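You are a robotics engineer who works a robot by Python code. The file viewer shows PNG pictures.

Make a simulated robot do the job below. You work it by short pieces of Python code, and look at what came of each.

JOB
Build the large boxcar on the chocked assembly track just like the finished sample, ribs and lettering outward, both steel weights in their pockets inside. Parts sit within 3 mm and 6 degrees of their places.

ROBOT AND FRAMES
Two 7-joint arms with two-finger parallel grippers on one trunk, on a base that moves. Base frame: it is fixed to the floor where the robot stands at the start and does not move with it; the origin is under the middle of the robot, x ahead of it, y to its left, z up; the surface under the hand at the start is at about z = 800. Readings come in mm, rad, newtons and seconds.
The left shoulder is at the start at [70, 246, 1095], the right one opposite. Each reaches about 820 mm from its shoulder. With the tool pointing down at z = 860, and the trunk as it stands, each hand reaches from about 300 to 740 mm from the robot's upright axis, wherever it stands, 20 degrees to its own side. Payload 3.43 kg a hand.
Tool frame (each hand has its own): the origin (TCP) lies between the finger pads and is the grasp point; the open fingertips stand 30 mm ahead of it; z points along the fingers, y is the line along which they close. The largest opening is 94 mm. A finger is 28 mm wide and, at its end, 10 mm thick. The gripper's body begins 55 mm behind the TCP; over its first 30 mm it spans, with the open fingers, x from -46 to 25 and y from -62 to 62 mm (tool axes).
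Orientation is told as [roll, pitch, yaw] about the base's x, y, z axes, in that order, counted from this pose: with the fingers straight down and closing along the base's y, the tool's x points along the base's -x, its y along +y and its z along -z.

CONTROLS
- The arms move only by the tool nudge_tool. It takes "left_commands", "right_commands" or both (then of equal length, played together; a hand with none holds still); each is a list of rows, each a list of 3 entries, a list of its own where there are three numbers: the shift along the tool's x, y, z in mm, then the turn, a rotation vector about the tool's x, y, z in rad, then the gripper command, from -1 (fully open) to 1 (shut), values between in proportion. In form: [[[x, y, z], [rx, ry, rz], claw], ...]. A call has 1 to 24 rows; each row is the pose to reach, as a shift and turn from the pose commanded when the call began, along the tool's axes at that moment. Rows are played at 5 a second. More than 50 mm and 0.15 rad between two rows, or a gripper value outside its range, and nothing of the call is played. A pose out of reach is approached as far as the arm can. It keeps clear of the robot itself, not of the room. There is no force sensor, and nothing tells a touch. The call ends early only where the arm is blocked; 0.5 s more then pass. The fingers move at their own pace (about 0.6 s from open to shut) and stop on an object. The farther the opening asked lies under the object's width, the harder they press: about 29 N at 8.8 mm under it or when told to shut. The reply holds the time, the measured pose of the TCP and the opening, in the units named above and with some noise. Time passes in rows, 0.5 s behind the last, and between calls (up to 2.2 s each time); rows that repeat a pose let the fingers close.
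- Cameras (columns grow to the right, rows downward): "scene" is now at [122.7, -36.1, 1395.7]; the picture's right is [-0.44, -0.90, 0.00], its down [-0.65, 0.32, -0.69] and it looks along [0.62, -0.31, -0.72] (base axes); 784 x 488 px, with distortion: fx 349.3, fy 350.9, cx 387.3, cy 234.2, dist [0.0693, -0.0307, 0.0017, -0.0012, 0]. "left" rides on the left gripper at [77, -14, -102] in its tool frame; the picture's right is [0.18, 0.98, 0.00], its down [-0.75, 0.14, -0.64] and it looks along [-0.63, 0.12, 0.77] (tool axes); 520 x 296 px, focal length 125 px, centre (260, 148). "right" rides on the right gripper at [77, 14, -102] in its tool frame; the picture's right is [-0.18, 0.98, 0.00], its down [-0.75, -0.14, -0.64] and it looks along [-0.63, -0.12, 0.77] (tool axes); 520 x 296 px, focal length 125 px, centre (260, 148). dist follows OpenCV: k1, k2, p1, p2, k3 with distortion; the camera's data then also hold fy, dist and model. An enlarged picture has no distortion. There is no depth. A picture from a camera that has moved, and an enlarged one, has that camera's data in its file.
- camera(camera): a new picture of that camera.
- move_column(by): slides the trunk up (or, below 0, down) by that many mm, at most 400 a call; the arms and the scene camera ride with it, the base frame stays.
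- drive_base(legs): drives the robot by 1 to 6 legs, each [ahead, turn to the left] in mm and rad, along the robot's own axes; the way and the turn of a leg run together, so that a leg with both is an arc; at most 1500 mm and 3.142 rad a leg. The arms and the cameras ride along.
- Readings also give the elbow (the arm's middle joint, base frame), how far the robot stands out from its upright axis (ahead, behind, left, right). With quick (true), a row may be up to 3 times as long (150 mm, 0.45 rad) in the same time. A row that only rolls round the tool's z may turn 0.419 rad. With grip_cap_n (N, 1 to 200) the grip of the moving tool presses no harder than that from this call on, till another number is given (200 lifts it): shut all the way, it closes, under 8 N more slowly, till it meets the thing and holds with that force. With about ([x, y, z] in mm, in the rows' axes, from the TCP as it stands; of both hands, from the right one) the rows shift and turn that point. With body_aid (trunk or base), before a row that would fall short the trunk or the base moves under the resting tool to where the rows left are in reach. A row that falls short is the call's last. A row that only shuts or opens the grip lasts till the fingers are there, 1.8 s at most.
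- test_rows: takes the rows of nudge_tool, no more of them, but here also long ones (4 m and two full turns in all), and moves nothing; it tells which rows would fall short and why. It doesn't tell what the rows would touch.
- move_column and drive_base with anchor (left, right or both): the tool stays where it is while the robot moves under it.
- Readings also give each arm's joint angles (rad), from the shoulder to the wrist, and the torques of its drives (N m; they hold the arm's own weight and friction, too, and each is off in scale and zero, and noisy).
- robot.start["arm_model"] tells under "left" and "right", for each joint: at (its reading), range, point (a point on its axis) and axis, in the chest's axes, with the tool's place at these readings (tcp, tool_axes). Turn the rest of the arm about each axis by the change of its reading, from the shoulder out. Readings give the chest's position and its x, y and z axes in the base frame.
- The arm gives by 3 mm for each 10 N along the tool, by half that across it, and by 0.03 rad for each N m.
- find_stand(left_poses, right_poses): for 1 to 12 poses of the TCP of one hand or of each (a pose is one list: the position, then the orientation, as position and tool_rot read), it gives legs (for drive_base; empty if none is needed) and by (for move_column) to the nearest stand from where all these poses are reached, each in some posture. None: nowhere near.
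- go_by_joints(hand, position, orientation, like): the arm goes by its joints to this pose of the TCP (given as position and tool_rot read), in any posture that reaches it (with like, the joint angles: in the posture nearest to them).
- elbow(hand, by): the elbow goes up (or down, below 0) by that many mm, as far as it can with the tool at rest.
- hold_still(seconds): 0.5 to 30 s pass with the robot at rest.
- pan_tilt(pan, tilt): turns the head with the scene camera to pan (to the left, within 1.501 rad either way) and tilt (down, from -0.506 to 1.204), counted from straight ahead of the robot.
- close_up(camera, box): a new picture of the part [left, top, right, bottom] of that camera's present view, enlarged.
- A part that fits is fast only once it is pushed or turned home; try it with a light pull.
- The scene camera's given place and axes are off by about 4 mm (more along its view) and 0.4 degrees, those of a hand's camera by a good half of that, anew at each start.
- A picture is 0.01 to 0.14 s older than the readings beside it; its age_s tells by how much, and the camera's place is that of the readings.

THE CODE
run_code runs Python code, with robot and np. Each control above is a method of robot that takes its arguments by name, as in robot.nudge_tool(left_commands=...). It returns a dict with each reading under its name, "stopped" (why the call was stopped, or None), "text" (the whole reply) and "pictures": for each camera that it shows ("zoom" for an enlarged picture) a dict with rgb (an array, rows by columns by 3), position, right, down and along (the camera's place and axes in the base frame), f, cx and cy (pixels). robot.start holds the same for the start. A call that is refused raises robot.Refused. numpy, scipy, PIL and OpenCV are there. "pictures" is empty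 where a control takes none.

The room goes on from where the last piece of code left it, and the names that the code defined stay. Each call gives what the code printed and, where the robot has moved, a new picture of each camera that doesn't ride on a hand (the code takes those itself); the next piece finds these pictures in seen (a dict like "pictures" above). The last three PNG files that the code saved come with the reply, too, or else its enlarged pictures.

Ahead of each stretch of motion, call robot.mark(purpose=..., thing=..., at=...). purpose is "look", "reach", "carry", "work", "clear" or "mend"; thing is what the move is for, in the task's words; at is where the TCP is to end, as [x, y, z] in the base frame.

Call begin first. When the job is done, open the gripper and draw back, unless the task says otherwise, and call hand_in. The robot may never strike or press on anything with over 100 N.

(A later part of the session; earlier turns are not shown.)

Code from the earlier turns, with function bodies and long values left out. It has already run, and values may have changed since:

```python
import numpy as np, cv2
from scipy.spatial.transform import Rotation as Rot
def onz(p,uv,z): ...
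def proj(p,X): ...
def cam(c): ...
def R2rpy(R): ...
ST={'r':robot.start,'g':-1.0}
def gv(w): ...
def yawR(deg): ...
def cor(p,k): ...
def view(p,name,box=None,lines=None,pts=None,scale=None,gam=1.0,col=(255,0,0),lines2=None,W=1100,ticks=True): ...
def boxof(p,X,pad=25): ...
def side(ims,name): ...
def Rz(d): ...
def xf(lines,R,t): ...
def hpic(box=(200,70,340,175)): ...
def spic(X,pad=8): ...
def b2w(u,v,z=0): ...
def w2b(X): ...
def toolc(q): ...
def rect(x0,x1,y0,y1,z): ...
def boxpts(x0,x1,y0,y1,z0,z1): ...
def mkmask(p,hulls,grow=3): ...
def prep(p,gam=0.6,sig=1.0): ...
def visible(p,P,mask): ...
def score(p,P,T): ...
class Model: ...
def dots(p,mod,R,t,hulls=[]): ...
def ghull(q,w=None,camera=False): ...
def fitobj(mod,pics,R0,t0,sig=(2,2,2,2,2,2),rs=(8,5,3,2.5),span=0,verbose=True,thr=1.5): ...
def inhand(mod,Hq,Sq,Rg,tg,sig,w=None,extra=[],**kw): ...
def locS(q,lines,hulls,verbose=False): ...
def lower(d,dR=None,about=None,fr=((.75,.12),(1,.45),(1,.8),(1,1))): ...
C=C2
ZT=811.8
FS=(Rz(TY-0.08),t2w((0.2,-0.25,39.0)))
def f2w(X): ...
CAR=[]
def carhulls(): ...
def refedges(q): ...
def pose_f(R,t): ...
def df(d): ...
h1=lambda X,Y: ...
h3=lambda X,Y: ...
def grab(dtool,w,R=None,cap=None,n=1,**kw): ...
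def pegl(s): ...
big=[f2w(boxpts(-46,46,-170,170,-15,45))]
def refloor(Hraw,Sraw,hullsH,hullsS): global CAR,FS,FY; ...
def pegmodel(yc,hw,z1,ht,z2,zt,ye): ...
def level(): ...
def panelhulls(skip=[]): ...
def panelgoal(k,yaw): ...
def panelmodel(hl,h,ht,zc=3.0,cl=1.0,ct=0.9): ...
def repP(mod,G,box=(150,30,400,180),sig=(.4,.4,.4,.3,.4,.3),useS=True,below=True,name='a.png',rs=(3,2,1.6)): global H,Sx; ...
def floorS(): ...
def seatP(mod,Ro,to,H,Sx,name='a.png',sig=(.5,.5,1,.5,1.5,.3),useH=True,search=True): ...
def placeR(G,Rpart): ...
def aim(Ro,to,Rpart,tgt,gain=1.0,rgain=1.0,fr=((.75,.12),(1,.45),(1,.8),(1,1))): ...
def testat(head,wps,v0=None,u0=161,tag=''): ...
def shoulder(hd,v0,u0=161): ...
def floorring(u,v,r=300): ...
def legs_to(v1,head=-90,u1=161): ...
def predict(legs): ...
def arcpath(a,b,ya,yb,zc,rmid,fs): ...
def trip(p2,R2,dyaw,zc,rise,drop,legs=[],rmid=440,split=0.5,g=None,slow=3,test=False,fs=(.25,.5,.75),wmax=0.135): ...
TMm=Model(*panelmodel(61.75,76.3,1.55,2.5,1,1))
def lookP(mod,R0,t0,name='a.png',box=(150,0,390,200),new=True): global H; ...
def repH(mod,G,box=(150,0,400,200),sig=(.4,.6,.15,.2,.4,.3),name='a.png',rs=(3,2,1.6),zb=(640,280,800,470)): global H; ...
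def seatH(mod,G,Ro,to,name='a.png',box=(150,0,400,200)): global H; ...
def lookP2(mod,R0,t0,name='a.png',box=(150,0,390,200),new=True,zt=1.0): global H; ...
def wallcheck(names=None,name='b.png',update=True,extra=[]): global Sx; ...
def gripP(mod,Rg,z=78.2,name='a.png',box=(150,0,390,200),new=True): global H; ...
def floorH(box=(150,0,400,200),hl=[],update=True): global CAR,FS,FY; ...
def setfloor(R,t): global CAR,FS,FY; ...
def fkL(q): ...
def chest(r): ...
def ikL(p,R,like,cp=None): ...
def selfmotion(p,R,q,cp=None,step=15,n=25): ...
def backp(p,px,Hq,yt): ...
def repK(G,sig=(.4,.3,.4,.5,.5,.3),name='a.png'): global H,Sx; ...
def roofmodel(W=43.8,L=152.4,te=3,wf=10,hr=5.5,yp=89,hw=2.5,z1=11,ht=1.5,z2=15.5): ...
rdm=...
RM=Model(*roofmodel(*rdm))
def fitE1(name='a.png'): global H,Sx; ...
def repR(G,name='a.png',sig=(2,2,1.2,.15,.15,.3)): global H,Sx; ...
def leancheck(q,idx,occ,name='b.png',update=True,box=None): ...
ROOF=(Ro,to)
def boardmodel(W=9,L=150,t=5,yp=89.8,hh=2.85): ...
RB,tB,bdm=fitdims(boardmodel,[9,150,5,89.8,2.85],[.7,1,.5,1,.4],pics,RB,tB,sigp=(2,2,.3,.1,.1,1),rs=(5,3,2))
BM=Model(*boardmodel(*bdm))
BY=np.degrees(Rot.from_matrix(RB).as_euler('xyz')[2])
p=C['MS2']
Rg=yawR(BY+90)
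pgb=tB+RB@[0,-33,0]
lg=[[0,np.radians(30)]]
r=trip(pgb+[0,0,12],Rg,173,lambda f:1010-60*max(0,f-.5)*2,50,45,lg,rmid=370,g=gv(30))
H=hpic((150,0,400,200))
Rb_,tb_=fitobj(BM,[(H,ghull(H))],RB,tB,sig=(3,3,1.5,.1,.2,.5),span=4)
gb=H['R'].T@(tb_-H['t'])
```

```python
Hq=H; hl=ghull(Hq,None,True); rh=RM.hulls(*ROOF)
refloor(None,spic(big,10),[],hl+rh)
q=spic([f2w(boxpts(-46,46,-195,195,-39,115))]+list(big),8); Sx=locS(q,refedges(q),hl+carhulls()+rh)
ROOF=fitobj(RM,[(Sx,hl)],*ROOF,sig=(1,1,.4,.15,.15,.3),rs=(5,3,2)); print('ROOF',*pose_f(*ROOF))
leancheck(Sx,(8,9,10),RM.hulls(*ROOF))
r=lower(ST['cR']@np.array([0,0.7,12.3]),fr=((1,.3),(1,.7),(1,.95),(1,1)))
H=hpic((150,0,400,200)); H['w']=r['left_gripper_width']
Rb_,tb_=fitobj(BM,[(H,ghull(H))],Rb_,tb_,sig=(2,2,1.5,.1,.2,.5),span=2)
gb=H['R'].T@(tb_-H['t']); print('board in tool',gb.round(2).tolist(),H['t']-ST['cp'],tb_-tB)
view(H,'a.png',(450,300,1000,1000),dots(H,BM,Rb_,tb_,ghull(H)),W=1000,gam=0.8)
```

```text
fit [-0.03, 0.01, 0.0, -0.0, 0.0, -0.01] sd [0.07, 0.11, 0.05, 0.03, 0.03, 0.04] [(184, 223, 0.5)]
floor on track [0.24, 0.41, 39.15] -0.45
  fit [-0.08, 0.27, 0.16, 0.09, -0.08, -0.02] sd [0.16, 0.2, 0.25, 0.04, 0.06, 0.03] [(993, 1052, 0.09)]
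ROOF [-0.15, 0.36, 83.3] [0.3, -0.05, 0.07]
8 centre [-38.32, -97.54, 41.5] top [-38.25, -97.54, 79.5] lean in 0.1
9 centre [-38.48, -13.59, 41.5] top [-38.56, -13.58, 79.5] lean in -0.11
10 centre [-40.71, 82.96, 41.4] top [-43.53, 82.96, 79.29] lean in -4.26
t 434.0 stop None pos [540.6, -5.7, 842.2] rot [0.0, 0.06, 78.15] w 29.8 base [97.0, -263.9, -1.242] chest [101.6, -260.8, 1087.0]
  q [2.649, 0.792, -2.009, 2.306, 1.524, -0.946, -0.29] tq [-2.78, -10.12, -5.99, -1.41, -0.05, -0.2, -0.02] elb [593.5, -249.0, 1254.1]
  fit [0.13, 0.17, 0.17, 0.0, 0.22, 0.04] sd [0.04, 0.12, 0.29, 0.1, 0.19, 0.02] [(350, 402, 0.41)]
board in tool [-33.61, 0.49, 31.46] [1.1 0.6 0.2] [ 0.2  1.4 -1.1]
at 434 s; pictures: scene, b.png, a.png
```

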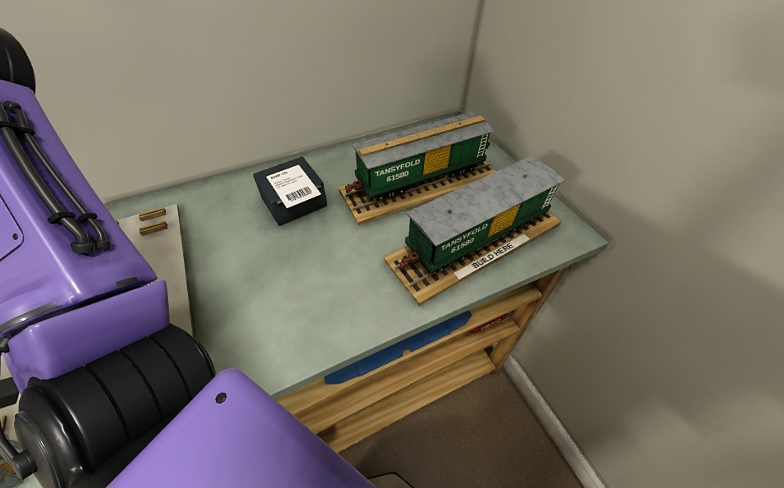

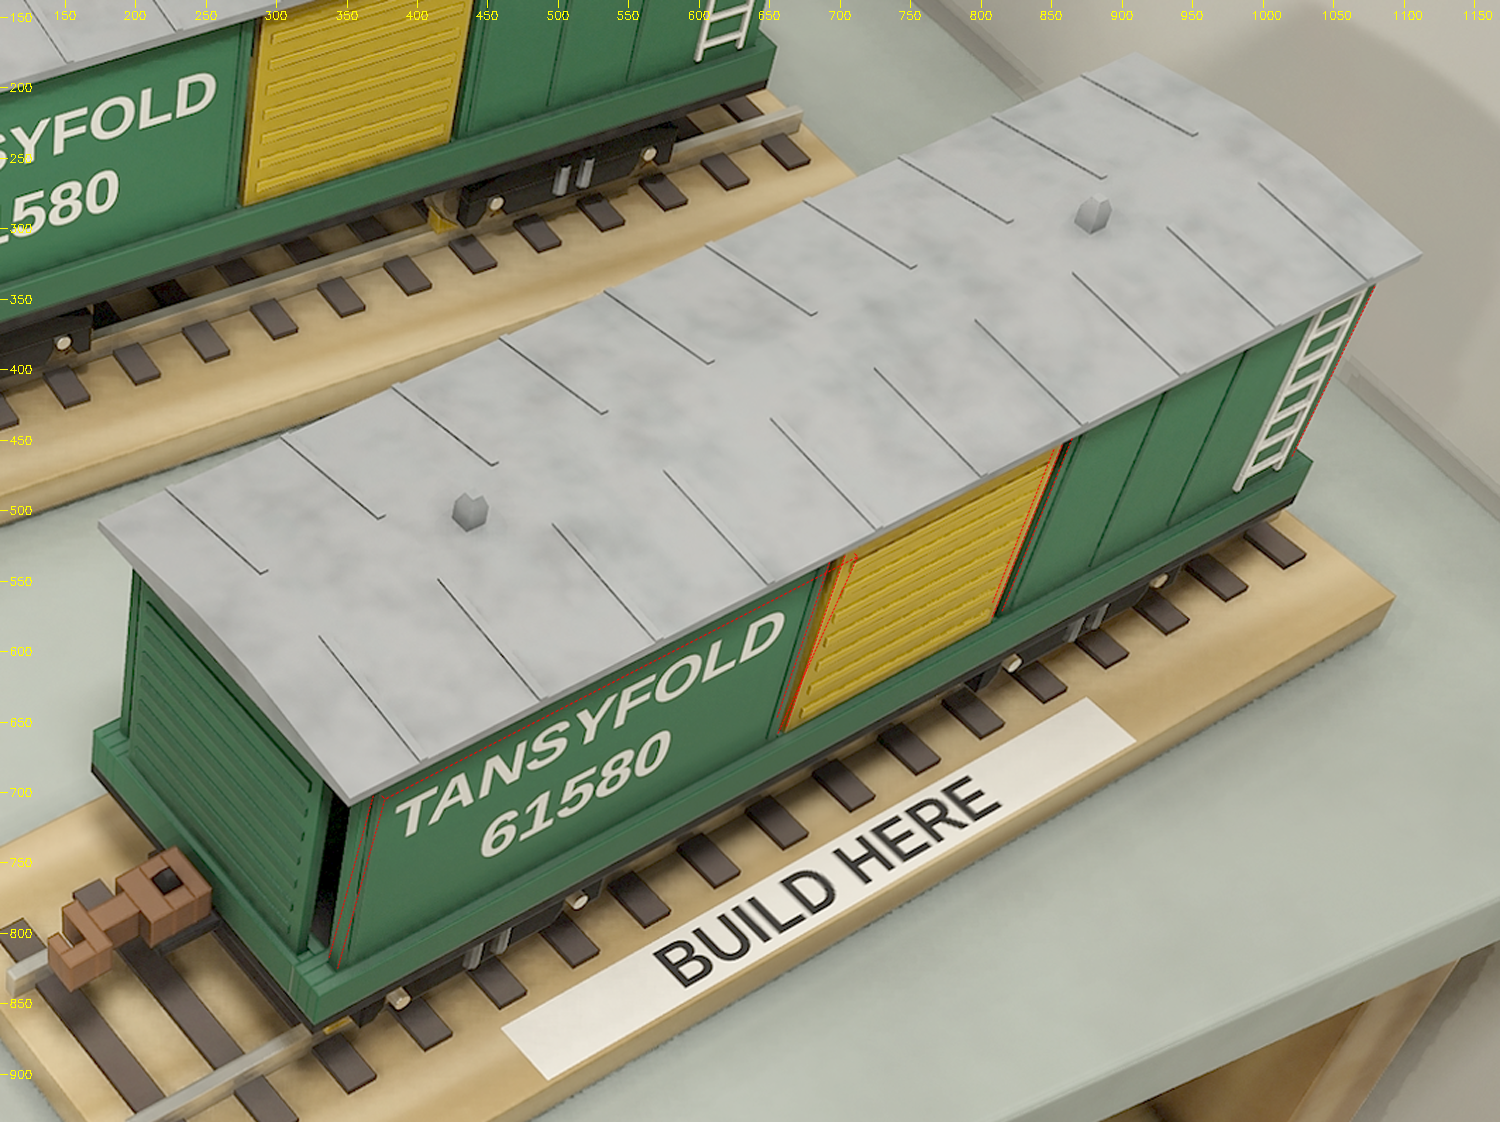

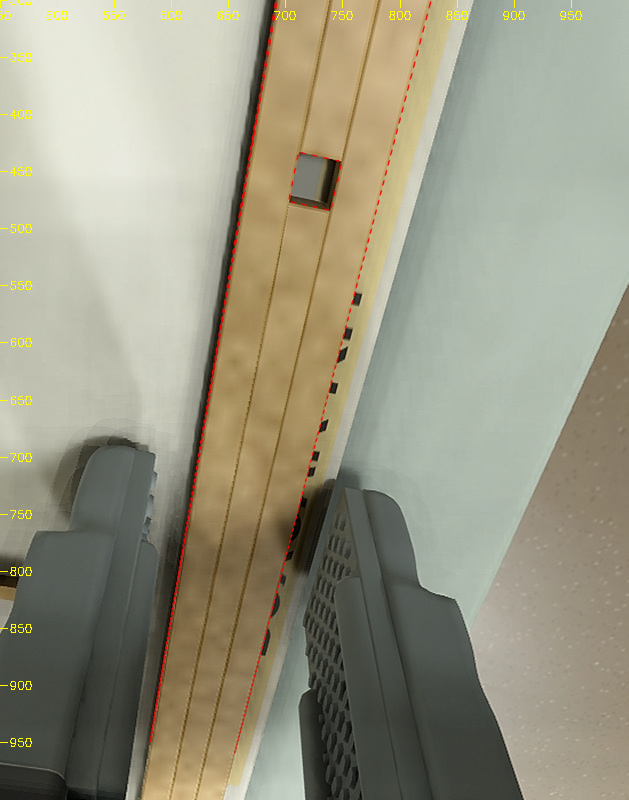

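```python
CAR[10]=(TMm,FS[0].copy(),f2w([-38.3,82.9,3.5]))
r=grab((0,0.4,0.3),24)
H=hpic((150,0,400,200)); H['w']=r['left_gripper_width']
GB=inhand(BM,H,None,H['R'].T@Rb_,(-33.6,0,31.0),sig=(.5,1,1,1,.5,.5),rs=(5,3,2))
view(H,'a.png',(450,0,1000,1000),dots(H,BM,H['R']@GB[0],H['t']+H['R']@GB[1],ghull(H)),W=1100,gam=0.8)
print(np.degrees(Rot.from_matrix(Rg@GB[0]@RB.T).as_rotvec()))
RpB=ROOF[0]@Rz(180); Rg2=placeR(GB,RpB); print(np.degrees(R2rpy(Rg2)))
tBs=ROOF[1]+ROOF[0]@[0,0,rdm[4]]; pg2=tBs+[0,0,14]-Rg2@GB[1]; lg=[[0,np.radians(-30.5)]]
trip(pg2,Rg2,-173,lambda f:min(1040,900+400*f),45,45,lg,rmid=390,test=True)
```

```text
t 434.9 stop None pos [538.3, -3.0, 841.2] rot [0.0, 0.06, 78.15] w 17.0 base [97.0, -263.9, -1.242] chest [101.7, -260.8, 1087.0]
  q [2.651, 0.796, -2.011, 2.306, 1.524, -0.948, -0.293] tq [-3.05, -10.38, -6.05, -1.1, 0.0, -0.19, -0.08] elb [594.1, -248.3, 1257.5]
  fit [-0.08, 0.13, -0.84, 0.71, 0.81, -0.25] sd [0.09, 0.11, 0.74, 0.39, 0.37, 0.05] [(207, 252, 0.33)]
  in hand [-33.73, 0.08, 31.84] [0.71, 0.81, -0.25]
[ 1.2  1.  -0.2]
[ -0.9   1.2 -95.2]
way [[528.0, 108.0, 887.0], [646.0, 48.0, 1000.0], [735.0, -63.0, 1040.0], [741.0, -381.0, 1040.0], [698.0, -527.0, 1040.0]] -> [ 593. -649.  990.] legs [[0.0, -0.53]]
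every row is in reach
at 435 s; pictures: scene, a.png
```

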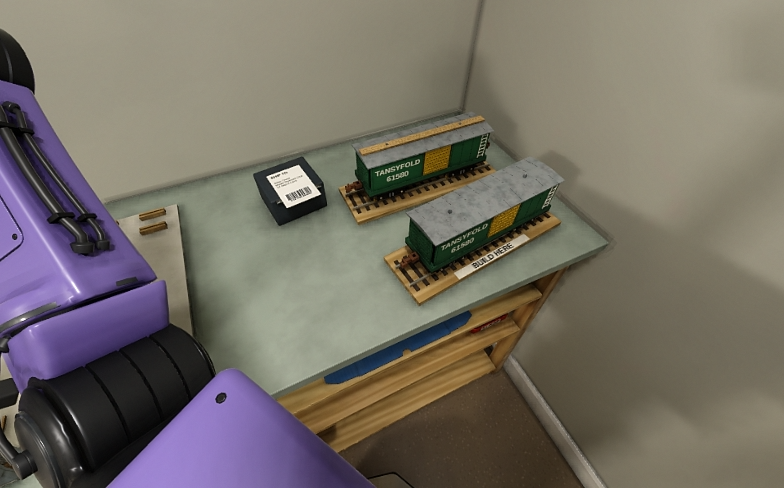

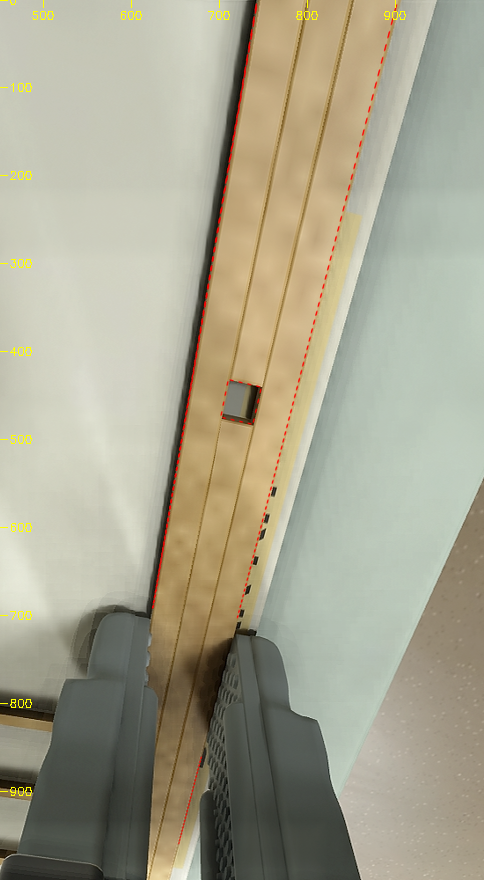

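```python
GB=inhand(BM,H,None,H['R'].T@RB,(-33.6,0,30.8),sig=(.5,1,.5,.1,.1,.5),rs=(5,3,2))
Rg2=placeR(GB,RpB); print(np.degrees(R2rpy(Rg2))); pg2=tBs+[0,0,14.5]-Rg2@GB[1]
robot.mark(purpose='carry',thing='running board',at=(pg2-[0,0,14.5]).tolist())
r=trip(pg2,Rg2,-173,lambda f:min(1040,900+400*f),45,40,lg,rmid=390)
H=hpic((130,0,420,200)); H['w']=r['left_gripper_width']
GB=inhand(BM,H,None,*GB,sig=(.5,.5,.5,.3,.3,.3),rs=(5,3,2))
Ro,to=H['R']@GB[0],H['t']+H['R']@GB[1]
Sx=spic([f2w(boxpts(-46,46,-170,170,-5,135))],8)
view(H,'a.png',None,dots(H,BM,Ro,to,ghull(H)),W=1200,gam=0.8,lines2=dots(H,RM,*ROOF,ghull(H)+BM.hulls(Ro,to))); view(Sx,'b.png',W=1200,gam=0.7)
```

```text
fit [-0.22, -0.14, -0.29, 0.03, 0.02, -0.25] sd [0.09, 0.12, 0.35, 0.1, 0.1, 0.05] [(174, 249, 0.53)]
  in hand [-33.46, 0.22, 31.09] [0.03, 0.02, -0.25]
[  0.3   0.5 -95.4]
t 438.7 stop None pos [703.4, -214.9, 1039.3] rot [0.11, 0.0, 6.76] w 17.0 base [97.0, -263.9, -1.242] chest [101.6, -260.9, 1086.5]
  q [2.429, 0.005, -1.663, 2.053, 1.187, -1.503, -0.168] tq [5.31, -6.72, -6.35, -4.37, 0.04, -0.15, -0.12] elb [445.8, -417.5, 1308.4]
t 440.9 stop None pos [644.4, -526.3, 1039.5] rot [0.06, 0.11, -23.55] w 17.0 base [98.8, -262.7, -1.771] chest [101.3, -261.0, 1086.5]
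  q [2.431, 0.009, -1.663, 2.047, 1.185, -1.503, -0.164] tq [5.49, -7.46, -6.5, -4.49, 0.02, -0.17, -0.08] elb [322.8, -568.0, 1306.8]
  bench u,v [ 153.8 -234. ] heading -89.58
  reading - aim [-0.8  0.9 -0.5]
rows 15
t 444.7 stop None pos [444.5, -759.6, 990.1] rot [0.23, 0.52, -95.51] w 17.0 base [98.8, -262.7, -1.771] chest [101.6, -261.0, 1086.5]
  q [2.608, -0.243, -0.766, 1.918, 0.949, -1.241, -0.508] tq [11.01, -3.65, -5.18, -5.03, 0.08, -0.18, -0.06] elb [243.7, -530.4, 1322.9]
  fit [0.27, -0.05, 0.15, -0.07, 0.25, -0.19] sd [0.07, 0.11, 0.35, 0.2, 0.27, 0.04] [(230, 253, 0.17)]
  in hand [-33.41, -0.05, 30.94] [-0.07, 0.25, -0.19]
at 445 s; pictures: scene, a.png, b.png
```

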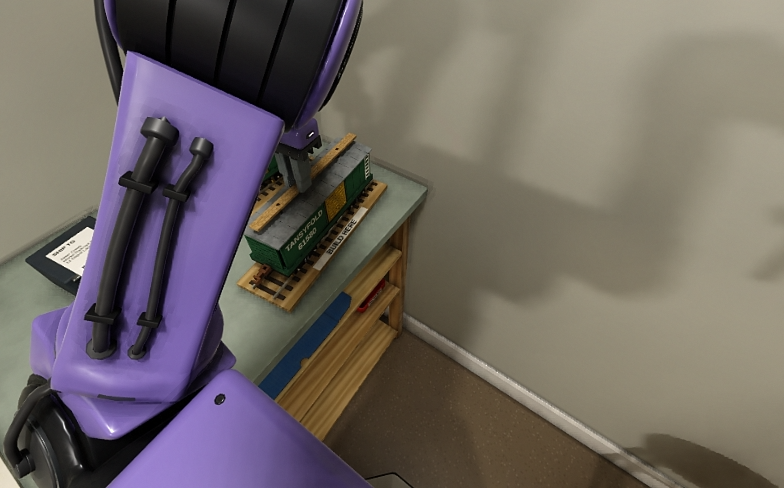

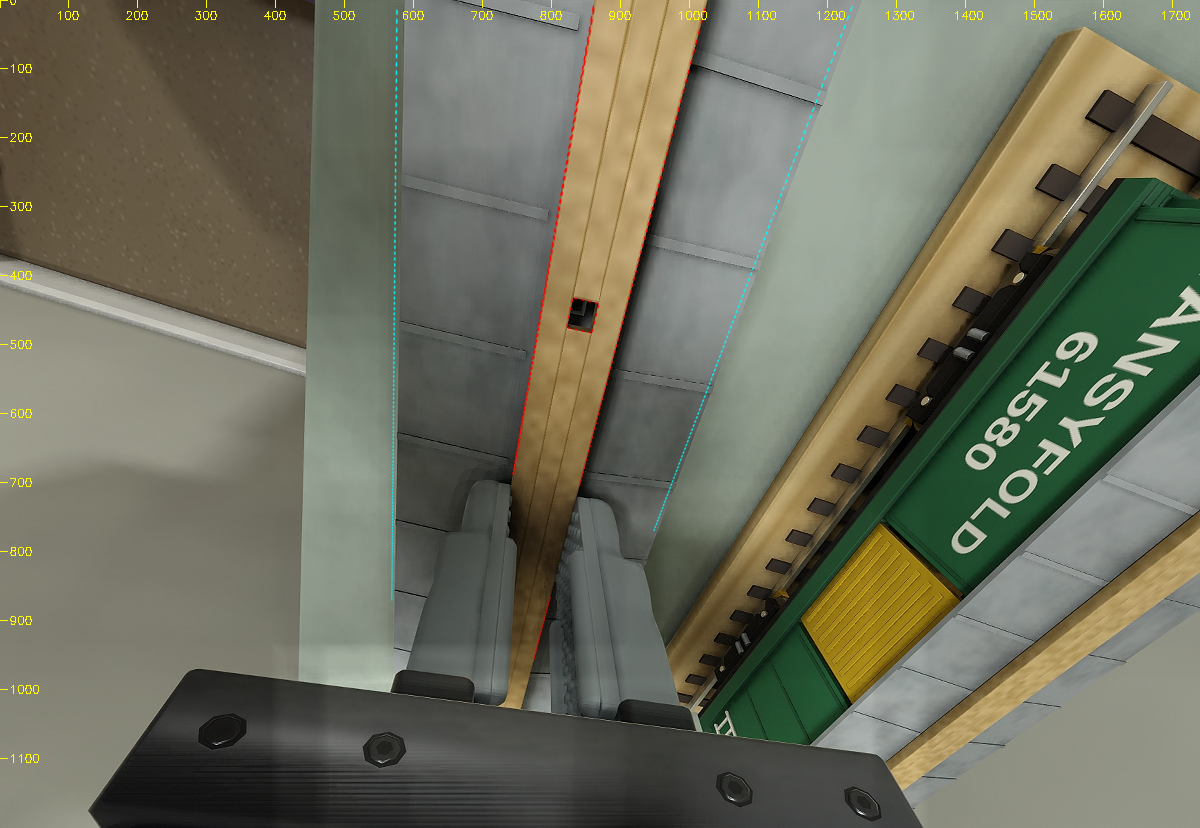

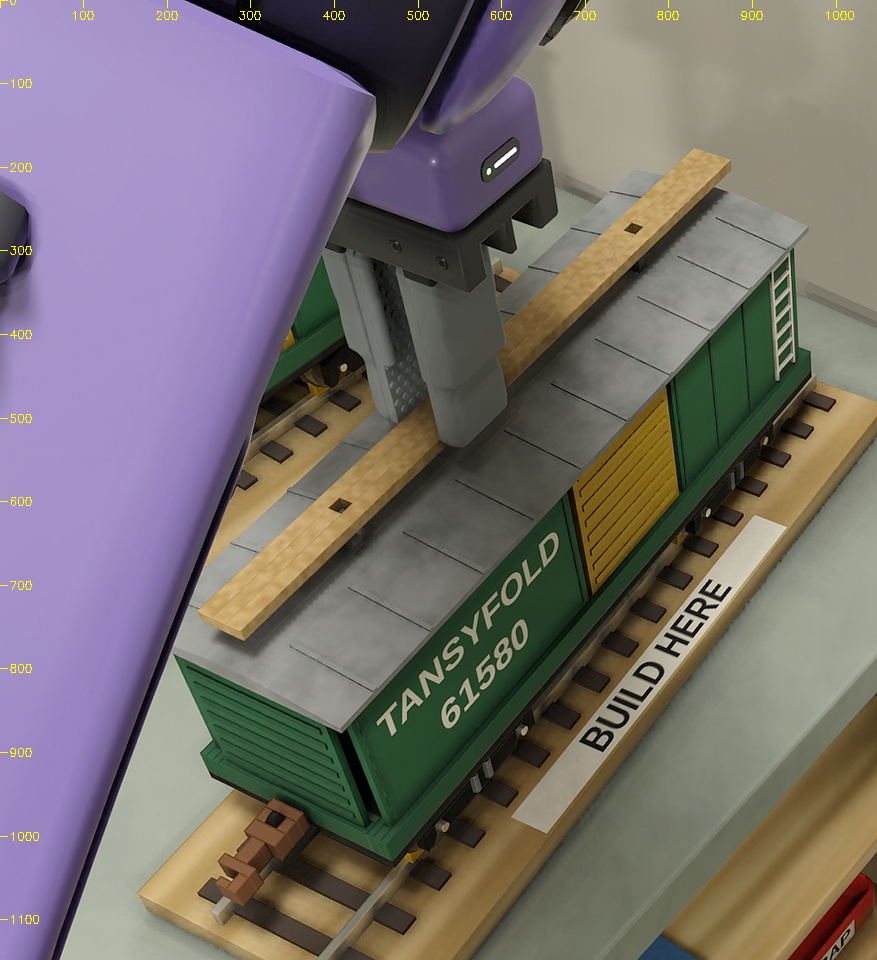

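```python
def roofedges(q,hl):
    v=RM.vis(q,*ROOF); return None
def repB(G,name='a.png',sig=(1.5,1.5,1,.3,.3,.3)):
    global H,Sx
    H=hpic((130,0,420,200)); H['w']=ST['r']['left_gripper_width']; gh=ghull(H); ghs=ghull(H,None,True)
    G=inhand(BM,H,None,*G,sig=(.3,.3,.15,.15,.15,.2),rs=(4,3,2))
    Rb,tb=H['R']@G[0],H['t']+H['R']@G[1]; bh=BM.hulls(Rb,tb)
    # hand camera: roof from its edges, and the peg through the hole
    s_=1 if (Rb[:,1]@ROOF[0][:,1])>0 else -1; hh=bdm[4]-0.15; W_,L_,T_=bdm[:3]; yp=s_*bdm[3]
    fr=xf([boxpts(-W_,-hh,-L_,L_,0,T_),boxpts(hh,W_,-L_,L_,0,T_),boxpts(-W_,W_,yp+hh,L_,0,T_),boxpts(-W_,W_,-L_,yp-hh,0,T_)],Rb,tb)
    # scene camera: roof and board in one picture
    q=spic([f2w(boxpts(-46,46,-170,170,-39,135))]+list(big),8); Sx=locS(q,refedges(q),ghs+carhulls()+RM.hulls(*ROOF)+bh)
    Rs_,ts_=fitobj(RM,[(Sx,ghs+bh)],*ROOF,sig=(.5,.5,.1,.05,.05,.2),rs=(4,3,2),verbose=False)
    Rb2,tb2=fitobj(BM,[(Sx,ghs)],Rb,tb,sig=sig,rs=(6,4,3,2),span=3,verbose=False)
    rel=lambda R,t,Rr,tr:(np.round(Rr.T@(t-tr)-[0,0,rdm[4]],2).tolist(),np.round(np.degrees(Rot.from_matrix(Rr.T@R@Rz(180)).as_euler('xyz')),2).tolist(),[np.round(Rr.T@(t+R@[0,-s*bdm[3],0]-tr)-[0,s*rdm[5],rdm[4]],2).tolist() for s in (-1,1)])
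    print('roof moved',np.round(ROOF[0].T@(ts_-ROOF[1]),2).tolist()); print('SCENE',*rel(Rb2,tb2,Rs_,ts_))
    # start the hand's roof fit from the scene's relative pose
    R0_=Rb@Rb2.T@Rs_; t0_=tb+Rb@Rb2.T@(ts_-tb2)
    Rh_,th_=fitobj(RM,[(H,gh+fr)],R0_,t0_,sig=(1,.7,1,.2,.3,.3),rs=(6,4,3,2),verbose=True)
    print('HAND ',*rel(Rb,tb,Rh_,th_))
    u,v=proj(H,np.array([tb+Rb@[0,yp,T_]]))[0]
    side([view(H,None,(u-40,v-40,u+40,v+40),dots(H,BM,Rb,tb,gh),W=750,gam=0.5,lines2=dots(H,RM,Rh_,th_,gh+fr)),view(Sx,None,boxof(Sx,bh,40),dots(Sx,BM,Rb2,tb2,ghs),W=950,gam=0.7,lines2=dots(Sx,RM,Rs_,ts_,ghs+BM.hulls(Rb2,tb2)))],name)
    return G,(Rh_.T@Rb,Rh_.T@(tb-th_)),(Rs_.T@Rb2,Rs_.T@(tb2-ts_))
GB,rH,rS=repB(GB)
```

```text
fit [0.01, -0.0, 0.01, -0.0, 0.06, -0.0] sd [0.05, 0.1, 0.14, 0.11, 0.15, 0.03] [(233, 254, 0.16)]
  in hand [-33.41, -0.05, 30.93] [-0.0, 0.06, -0.0]
roof moved [-0.17, -0.1, -0.01]
SCENE [1.75, -1.43, 13.51] [0.15, -0.07, -0.34] [[1.21, -1.41, 13.27], [2.29, -1.45, 13.76]]
  fit [1.26, 0.11, -0.43, -0.06, -0.0, -0.14] sd [0.08, 0.29, 0.19, 0.11, 0.3, 0.03] [(197, 220, 0.07)]
HAND  [0.49, -1.55, 13.94] [0.22, -0.07, -0.21] [[0.17, -1.53, 13.6], [0.82, -1.57, 14.28]]
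at 445 s; pictures: a.png
```

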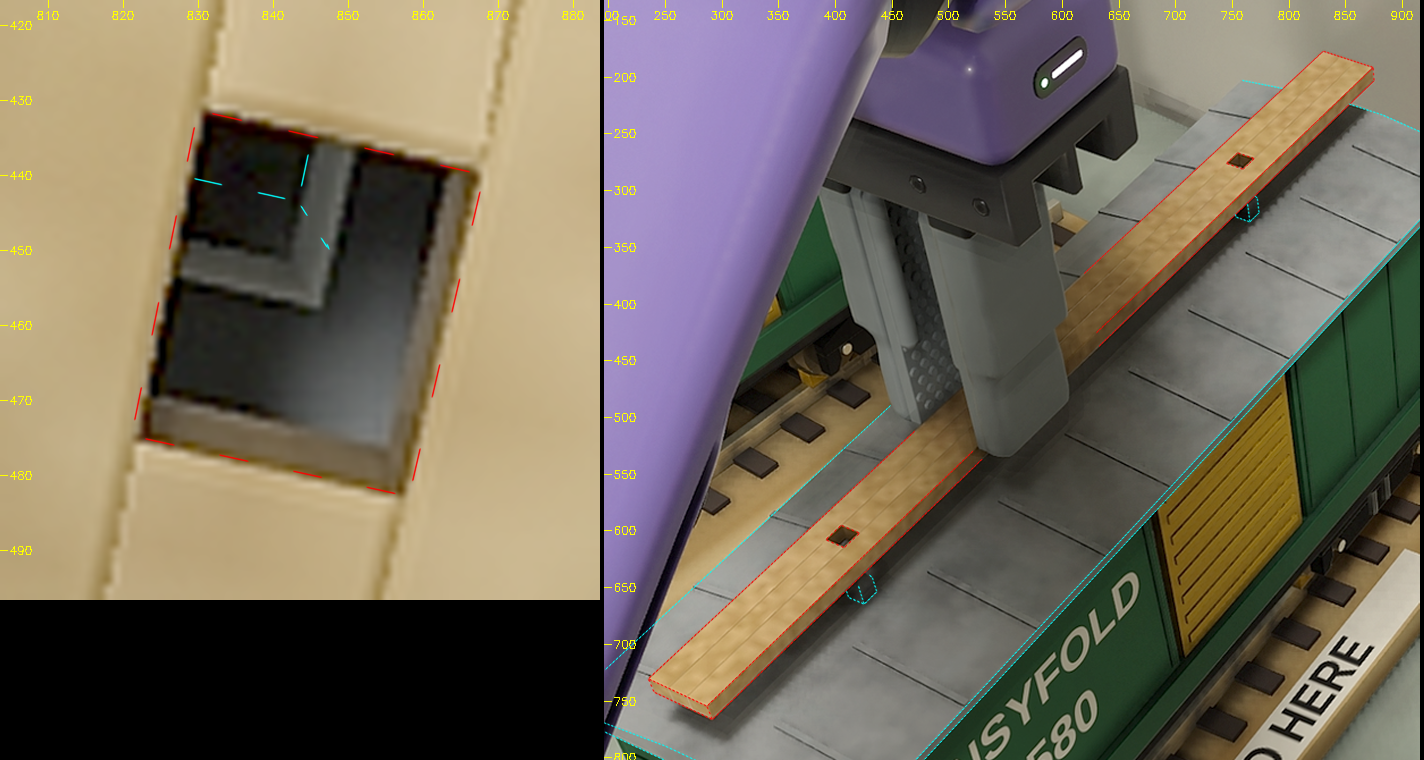

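```python
ln_,so_=roofmodel(*rdm); ln_+=[rect(-rdm[6],rdm[6],s*rdm[5]-rdm[6],s*rdm[5]+rdm[6],rdm[7]) for s in (-1,1)]
RM2=Model(ln_,so_); PG=Model([l for l in ln_ if np.abs(np.array(l)[:,0]).max()<3 and np.array(l)[:,1].min()>80],so_,0.4)
def movecam(q,R,t):
    q=dict(q)
    q['position']=R@np.array(q['position'])+t
    for k in ('right','down','along'): q[k]=R@np.array(q[k])
    q['t']=R@q['t']+t; q['R']=R@q['R']; return q
def repB(G,name='a.png',y0=None):
    global H,Sx
    H=hpic((130,0,420,200)); H['w']=ST['r']['left_gripper_width']; gh=ghull(H); ghs=ghull(H,None,True)
    G=inhand(BM,H,None,*G,sig=(.3,.3,.1,.1,.1,.2),rs=(4,3,2))
    Rb,tb=H['R']@G[0],H['t']+H['R']@G[1]; bh=BM.hulls(Rb,tb)
    q=spic([f2w(boxpts(-46,46,-170,170,-39,135))]+list(big),8); Sx=locS(q,refedges(q),ghs+carhulls()+RM.hulls(*ROOF)+bh)
    Rs_,ts_=fitobj(RM,[(Sx,ghs+bh)],*ROOF,sig=(.5,.5,.1,.05,.05,.2),rs=(4,3,2),verbose=False)
    print('roof moved',np.round(ROOF[0].T@(ts_-ROOF[1]),2).tolist())
    Rh_,th_=fitobj(RM,[(H,gh+bh)],Rs_,ts_,sig=(3,.01,2,.15,.2,.4),rs=(7,5,3,2),span=0,verbose=False) if False else (None,None)
    # roof in the hand picture: across first, then along by the peg in the hole
    prep(H); v=RM.vis(H,Rs_,ts_); P,T=RM.P[v],RM.T[v]; v=visible(H,P@Rs_.T+ts_,mkmask(H,gh+bh,6)); P,T=P[v],T[v]
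    _,x,z=max((score(H,P@Rs_.T+ts_+Rs_@[x,0,z],T@Rs_.T),x,z) for x in np.arange(-4,4.1,.3) for z in np.arange(-3,3.1,.6))
    Rh_,th_=fitobj(RM,[(H,gh+bh)],Rs_,ts_+Rs_@[x,0,z],sig=(1,.01,1,.15,.15,.4),rs=(4,3,2),verbose=False)
    yp=-bdm[3]; T_=bdm[2]; hole=np.zeros(H['rgb'].shape[:2],np.uint8)
    ms=[]
    for z_ in (0,T_):
        m_=np.zeros_like(hole); cv2.fillConvexPoly(m_,np.round(proj(H,np.array(rect(-2.8,2.8,yp-2.8,yp+2.8,z_))@Rb.T+tb)).astype(np.int32),1); ms.append(m_)
    hole=cv2.erode(ms[0]&ms[1],np.ones((5,5),np.uint8))
    v=PG.vis(H,Rh_,th_); P,T=PG.P[v],PG.T[v]; sc=[]
    for y in np.arange(-4,4.01,.05):
        X=P@Rh_.T+th_+Rh_@[0,y,0]; v=visible(H,X,1-hole)&(np.abs(T[:,0])>.9)
        sc.append((score(H,X[v],T[v]@Rh_.T)*np.sqrt(v.sum()) if v.sum()>3 else 0,y))
    y=max(sc)[1] if y0 is None else y0; th_=th_+Rh_@[0,y,0]; print('peg along',round(y,2))
    Rm=Rs_@Rh_.T; H=movecam(H,Rm,ts_-Rm@th_); gh=ghull(H); ghs=ghull(H,None,True)
    Rb,tb=fitobj(BM,[(H,gh),(Sx,ghs)],H['R']@G[0],H['t']+H['R']@G[1],sig=(1,1,1,.4,.4,.3),rs=(5,3,2))
    G=(H['R'].T@Rb,H['R'].T@(tb-H['t']))
    print('BOARD',np.round(Rs_.T@(tb-ts_)-[0,0,rdm[4]],2).tolist(),np.round(np.degrees(Rot.from_matrix(Rs_.T@Rb@Rz(180)).as_euler('xyz')),2).tolist(),'far, near hole',[np.round(Rs_.T@(tb+Rb@[0,-s*bdm[3],0]-ts_)-[0,s*rdm[5],rdm[4]],2).tolist() for s in (-1,1)],'in hand',G[1].round(2).tolist())
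    u,v=proj(H,np.array([tb+Rb@[0,yp,T_]]))[0]
    side([view(H,None,(u-40,v-40,u+40,v+40),dots(H,BM,Rb,tb,gh),W=750,gam=0.5,lines2=dots(H,PG,Rs_,ts_,[])),view(Sx,None,boxof(Sx,bh,40),dots(Sx,BM,Rb,tb,ghs),W=950,gam=0.7,lines2=dots(Sx,RM,Rs_,ts_,ghs+BM.hulls(Rb,tb)))],name)
    return G,Rb,tb,Rs_,ts_
GB,Rb,tb,Rs_,ts_=repB(GB)
```

```text
fit [0.0, -0.0, 0.01, 0.0, 0.03, -0.0] sd [0.05, 0.1, 0.09, 0.08, 0.1, 0.03] [(234, 254, 0.16)]
  in hand [-33.4, -0.06, 30.93] [0.0, 0.03, -0.0]
roof moved [-0.17, -0.1, -0.01]
peg along -1.95
  fit [0.11, -0.28, 1.17, -0.25, -0.45, 0.07] sd [0.05, 0.06, 0.06, 0.03, 0.21, 0.03] [(180, 249, 0.5), (600, 606, 0.14)]
BOARD [0.29, -0.13, 15.19] [0.39, 0.18, -0.13] far, near hole [[0.08, -0.11, 14.57], [0.5, -0.15, 15.81]] in hand [-33.11, -0.17, 29.75]
at 445 s; pictures: a.png
```

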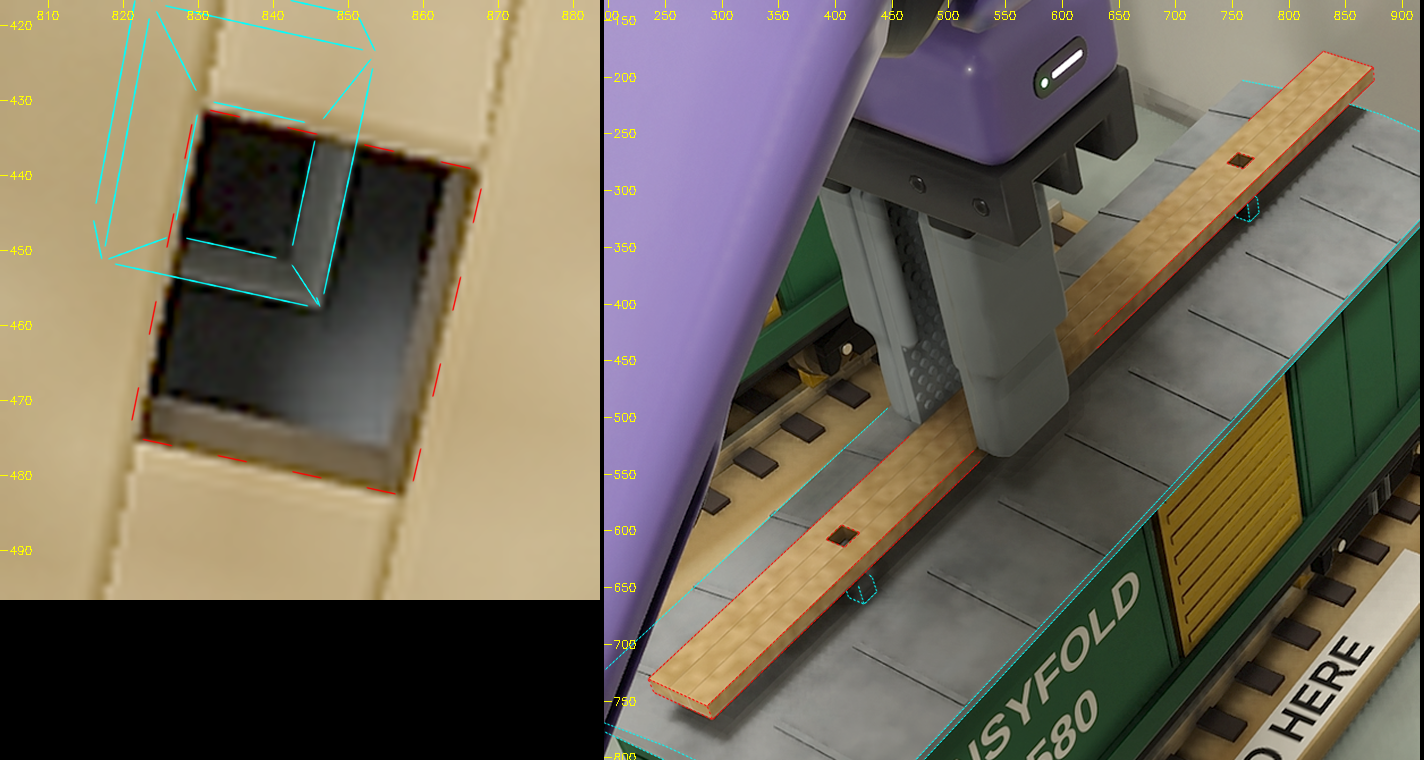

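```python
def aimB(z,gain=1.0,rg=0.5,fr=((.9,.2),(1,.55),(1,.88),(1,1))):
    d=ts_+Rs_@[0,0,rdm[4]+z]-tb; d[:2]*=gain
    dR=Rot.from_rotvec(Rot.from_matrix(Rs_@Rz(180)@Rb.T).as_rotvec()*rg).as_matrix()
    return lower(d,dR,tb,fr)
robot.mark(purpose='work',thing='running board',at=(ST['cp']-[0,0,15]).tolist())
r=aimB(7.0,0.9,0.5)
GB,Rb,tb,Rs_,ts_=repB(GB)
```

```text
t 445.8 stop None pos [442.0, -760.0, 979.8] rot [0.29, 0.4, -95.4] w 17.0 base [98.8, -262.7, -1.771] chest [101.5, -261.0, 1086.5]
  q [2.597, -0.239, -0.756, 1.929, 0.951, -1.213, -0.522] tq [10.94, -2.93, -5.34, -4.86, 0.0, -0.21, -0.13] elb [248.6, -533.7, 1321.5]
  fit [0.05, 0.07, -0.09, 0.15, 0.01, -0.08] sd [0.06, 0.08, 0.1, 0.09, 0.1, 0.04] [(189, 249, 0.56)]
  in hand [-33.19, -0.23, 29.84] [0.15, 0.01, -0.08]
roof moved [-0.36, -0.09, 0.0]
peg along -1.8
  fit [-0.06, -0.08, 0.1, -0.07, -0.13, 0.04] sd [0.05, 0.06, 0.07, 0.03, 0.21, 0.03] [(189, 249, 0.72), (602, 605, 0.12)]
BOARD [-0.49, -0.1, 6.52] [0.3, 0.33, -0.11] far, near hole [[-0.67, -0.08, 6.06], [-0.31, -0.12, 6.99]] in hand [-33.11, -0.16, 29.74]
at 446 s; pictures: scene, a.png
```

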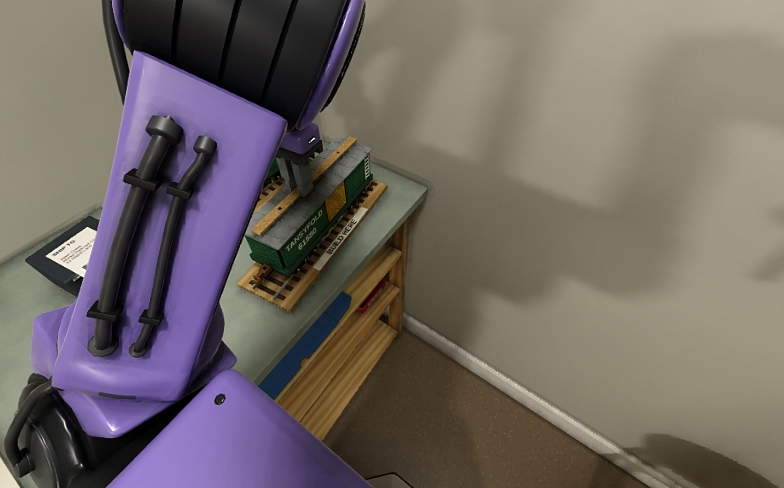

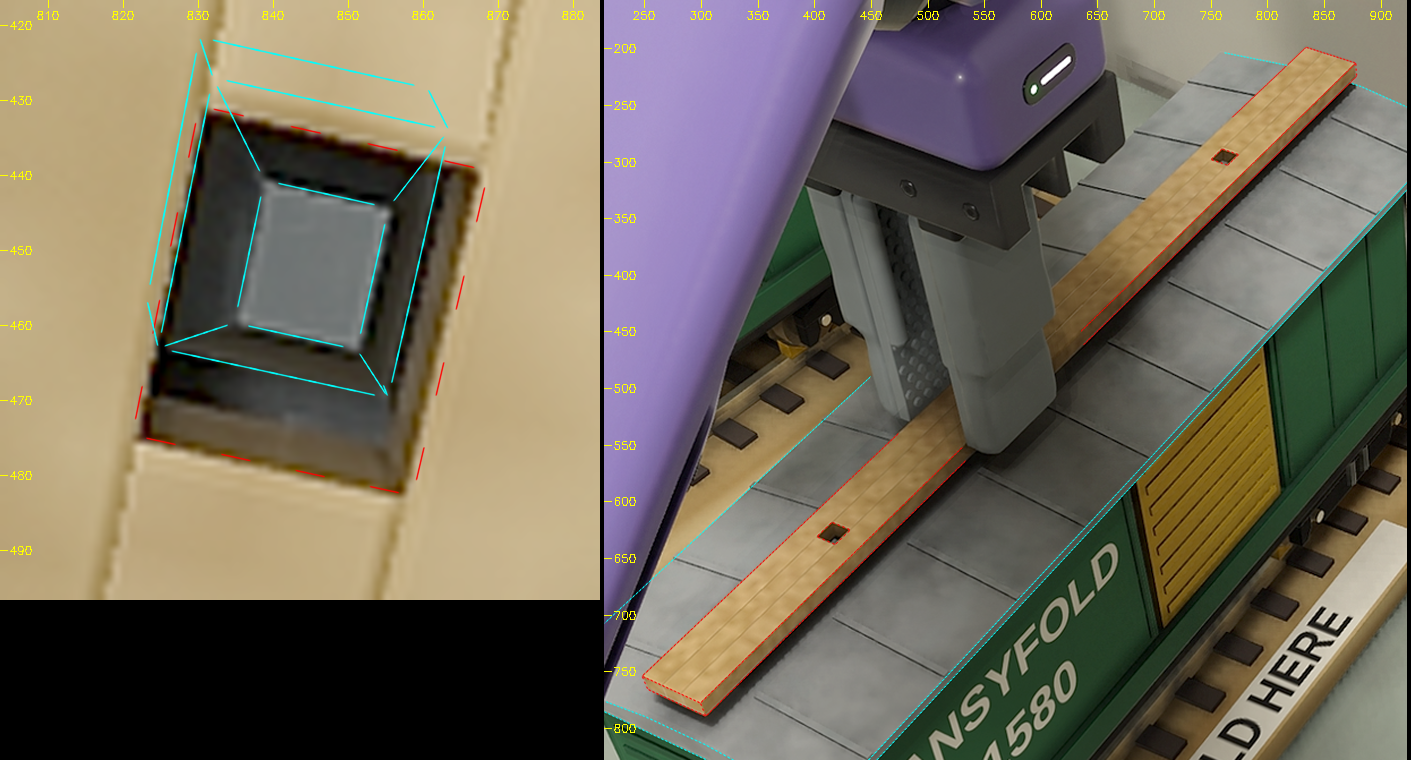

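```python
r=aimB(3.3,0.9,0.0,fr=((1,.1),(1,.5),(1,.88),(1,1)))
GB,Rb,tb,Rs_,ts_=repB(GB)
```

```text
t 446.7 stop None pos [443.2, -758.8, 977.4] rot [0.23, 0.52, -95.51] w 17.0 base [98.8, -262.7, -1.771] chest [101.6, -261.1, 1086.5]
  q [2.594, -0.236, -0.756, 1.934, 0.949, -1.204, -0.529] tq [11.05, -3.03, -5.21, -4.5, 0.02, -0.14, -0.1] elb [249.8, -534.0, 1321.9]
  fit [0.06, 0.08, -0.08, 0.14, 0.01, -0.05] sd [0.06, 0.08, 0.1, 0.09, 0.1, 0.04] [(165, 249, 0.62)]
  in hand [-33.19, -0.22, 29.83] [0.14, 0.01, -0.05]
roof moved [-0.28, 0.15, 0.01]
peg along -2.75
  fit [0.05, -0.01, 0.42, 0.21, 0.07, -0.05] sd [0.07, 0.07, 0.09, 0.05, 0.22, 0.04] [(147, 249, 0.81), (554, 607, 0.15)]
BOARD [-0.21, 2.88, 4.16] [0.06, 0.3, -0.22] far, near hole [[-0.55, 2.9, 4.06], [0.13, 2.86, 4.25]] in hand [-33.18, -0.27, 29.4]
at 447 s; pictures: scene, a.png
```

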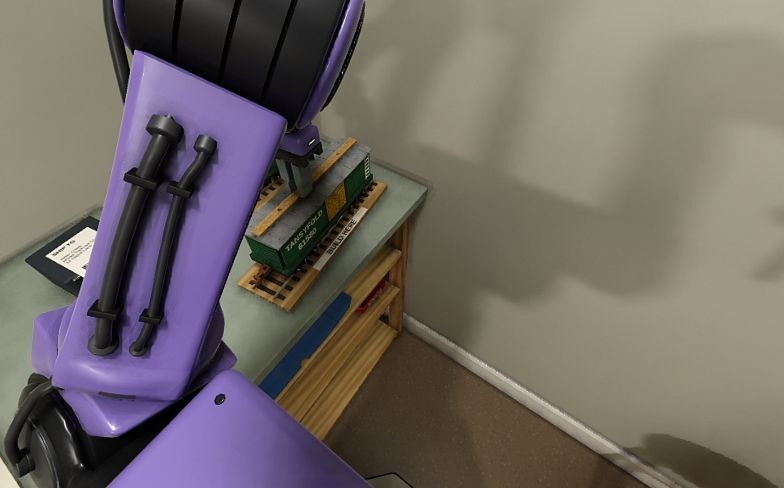

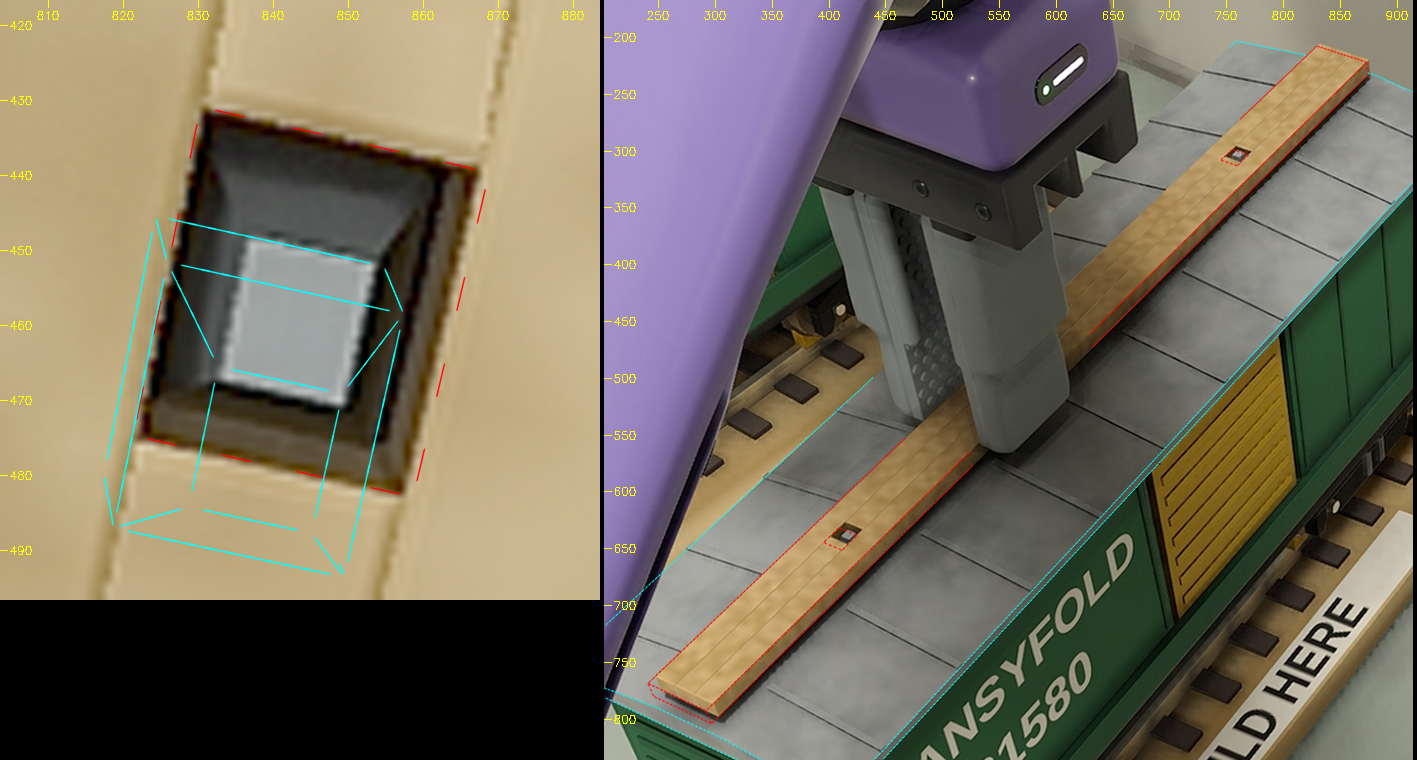

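```python
r=lower(df([0.1,-0.25,-3.4]),fr=((1,.3),(1,.7),(1,.95),(1,1)))
H=hpic((230,50,310,100)); Sx=spic([f2w(boxpts(-46,46,-170,170,60,115))],6)
side([view(H,None,(190,95,290,200),W=700,gam=0.6),view(Sx,None,None,W=1000,gam=0.7)],'a.png')
q=spic([f2w(boxpts(-46,46,-170,170,-39,135))]+list(big),8); Hq=cor(cam('left'),'L'); Hq['t'],Hq['R']=toolc(Hq); ghs=ghull(Hq,None,True)
BSEAT=(ROOF[0]@Rz(180),ROOF[1]+ROOF[0]@[0,0,rdm[4]+0.5]); bh=BM.hulls(*BSEAT)
Sx=locS(q,refedges(q),ghs+carhulls()+RM.hulls(*ROOF)+bh)
Rs_,ts_=fitobj(RM,[(Sx,ghs+bh)],*ROOF,sig=(.5,.5,.1,.05,.05,.2),rs=(4,3,2),verbose=False); print('roof moved',np.round(ROOF[0].T@(ts_-ROOF[1]),2).tolist())
Rb,tb=fitobj(BM,[(Sx,ghs)],Rs_@Rz(180),ts_+Rs_@[0,0,rdm[4]+0.5],sig=(.2,.2,2,.3,.3,.1),rs=(5,3,2))
print('BOARD',np.round(Rs_.T@(tb-ts_)-[0,0,rdm[4]],2).tolist(),np.round(np.degrees(Rot.from_matrix(Rs_.T@Rb@Rz(180)).as_euler('xyz')),2).tolist())
```

```text
t 447.5 stop None pos [443.3, -759.0, 973.6] rot [0.23, 0.4, -95.51] w 17.0 base [98.8, -262.7, -1.771] chest [101.5, -261.0, 1086.5]
  q [2.588, -0.232, -0.752, 1.936, 0.949, -1.192, -0.536] tq [10.79, -2.88, -5.08, -4.4, 0.02, -0.17, -0.12] elb [248.0, -534.9, 1319.5]
roof moved [-0.38, 0.22, -0.03]
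  fit [-0.08, -0.15, -0.43, -0.01, -0.26, -0.09] sd [0.15, 0.14, 0.18, 0.05, 0.2, 0.04] [(596, 606, 0.14)]
BOARD [0.08, 0.15, 0.07] [0.01, 0.26, -0.09]
at 448 s; pictures: scene, a.png
```

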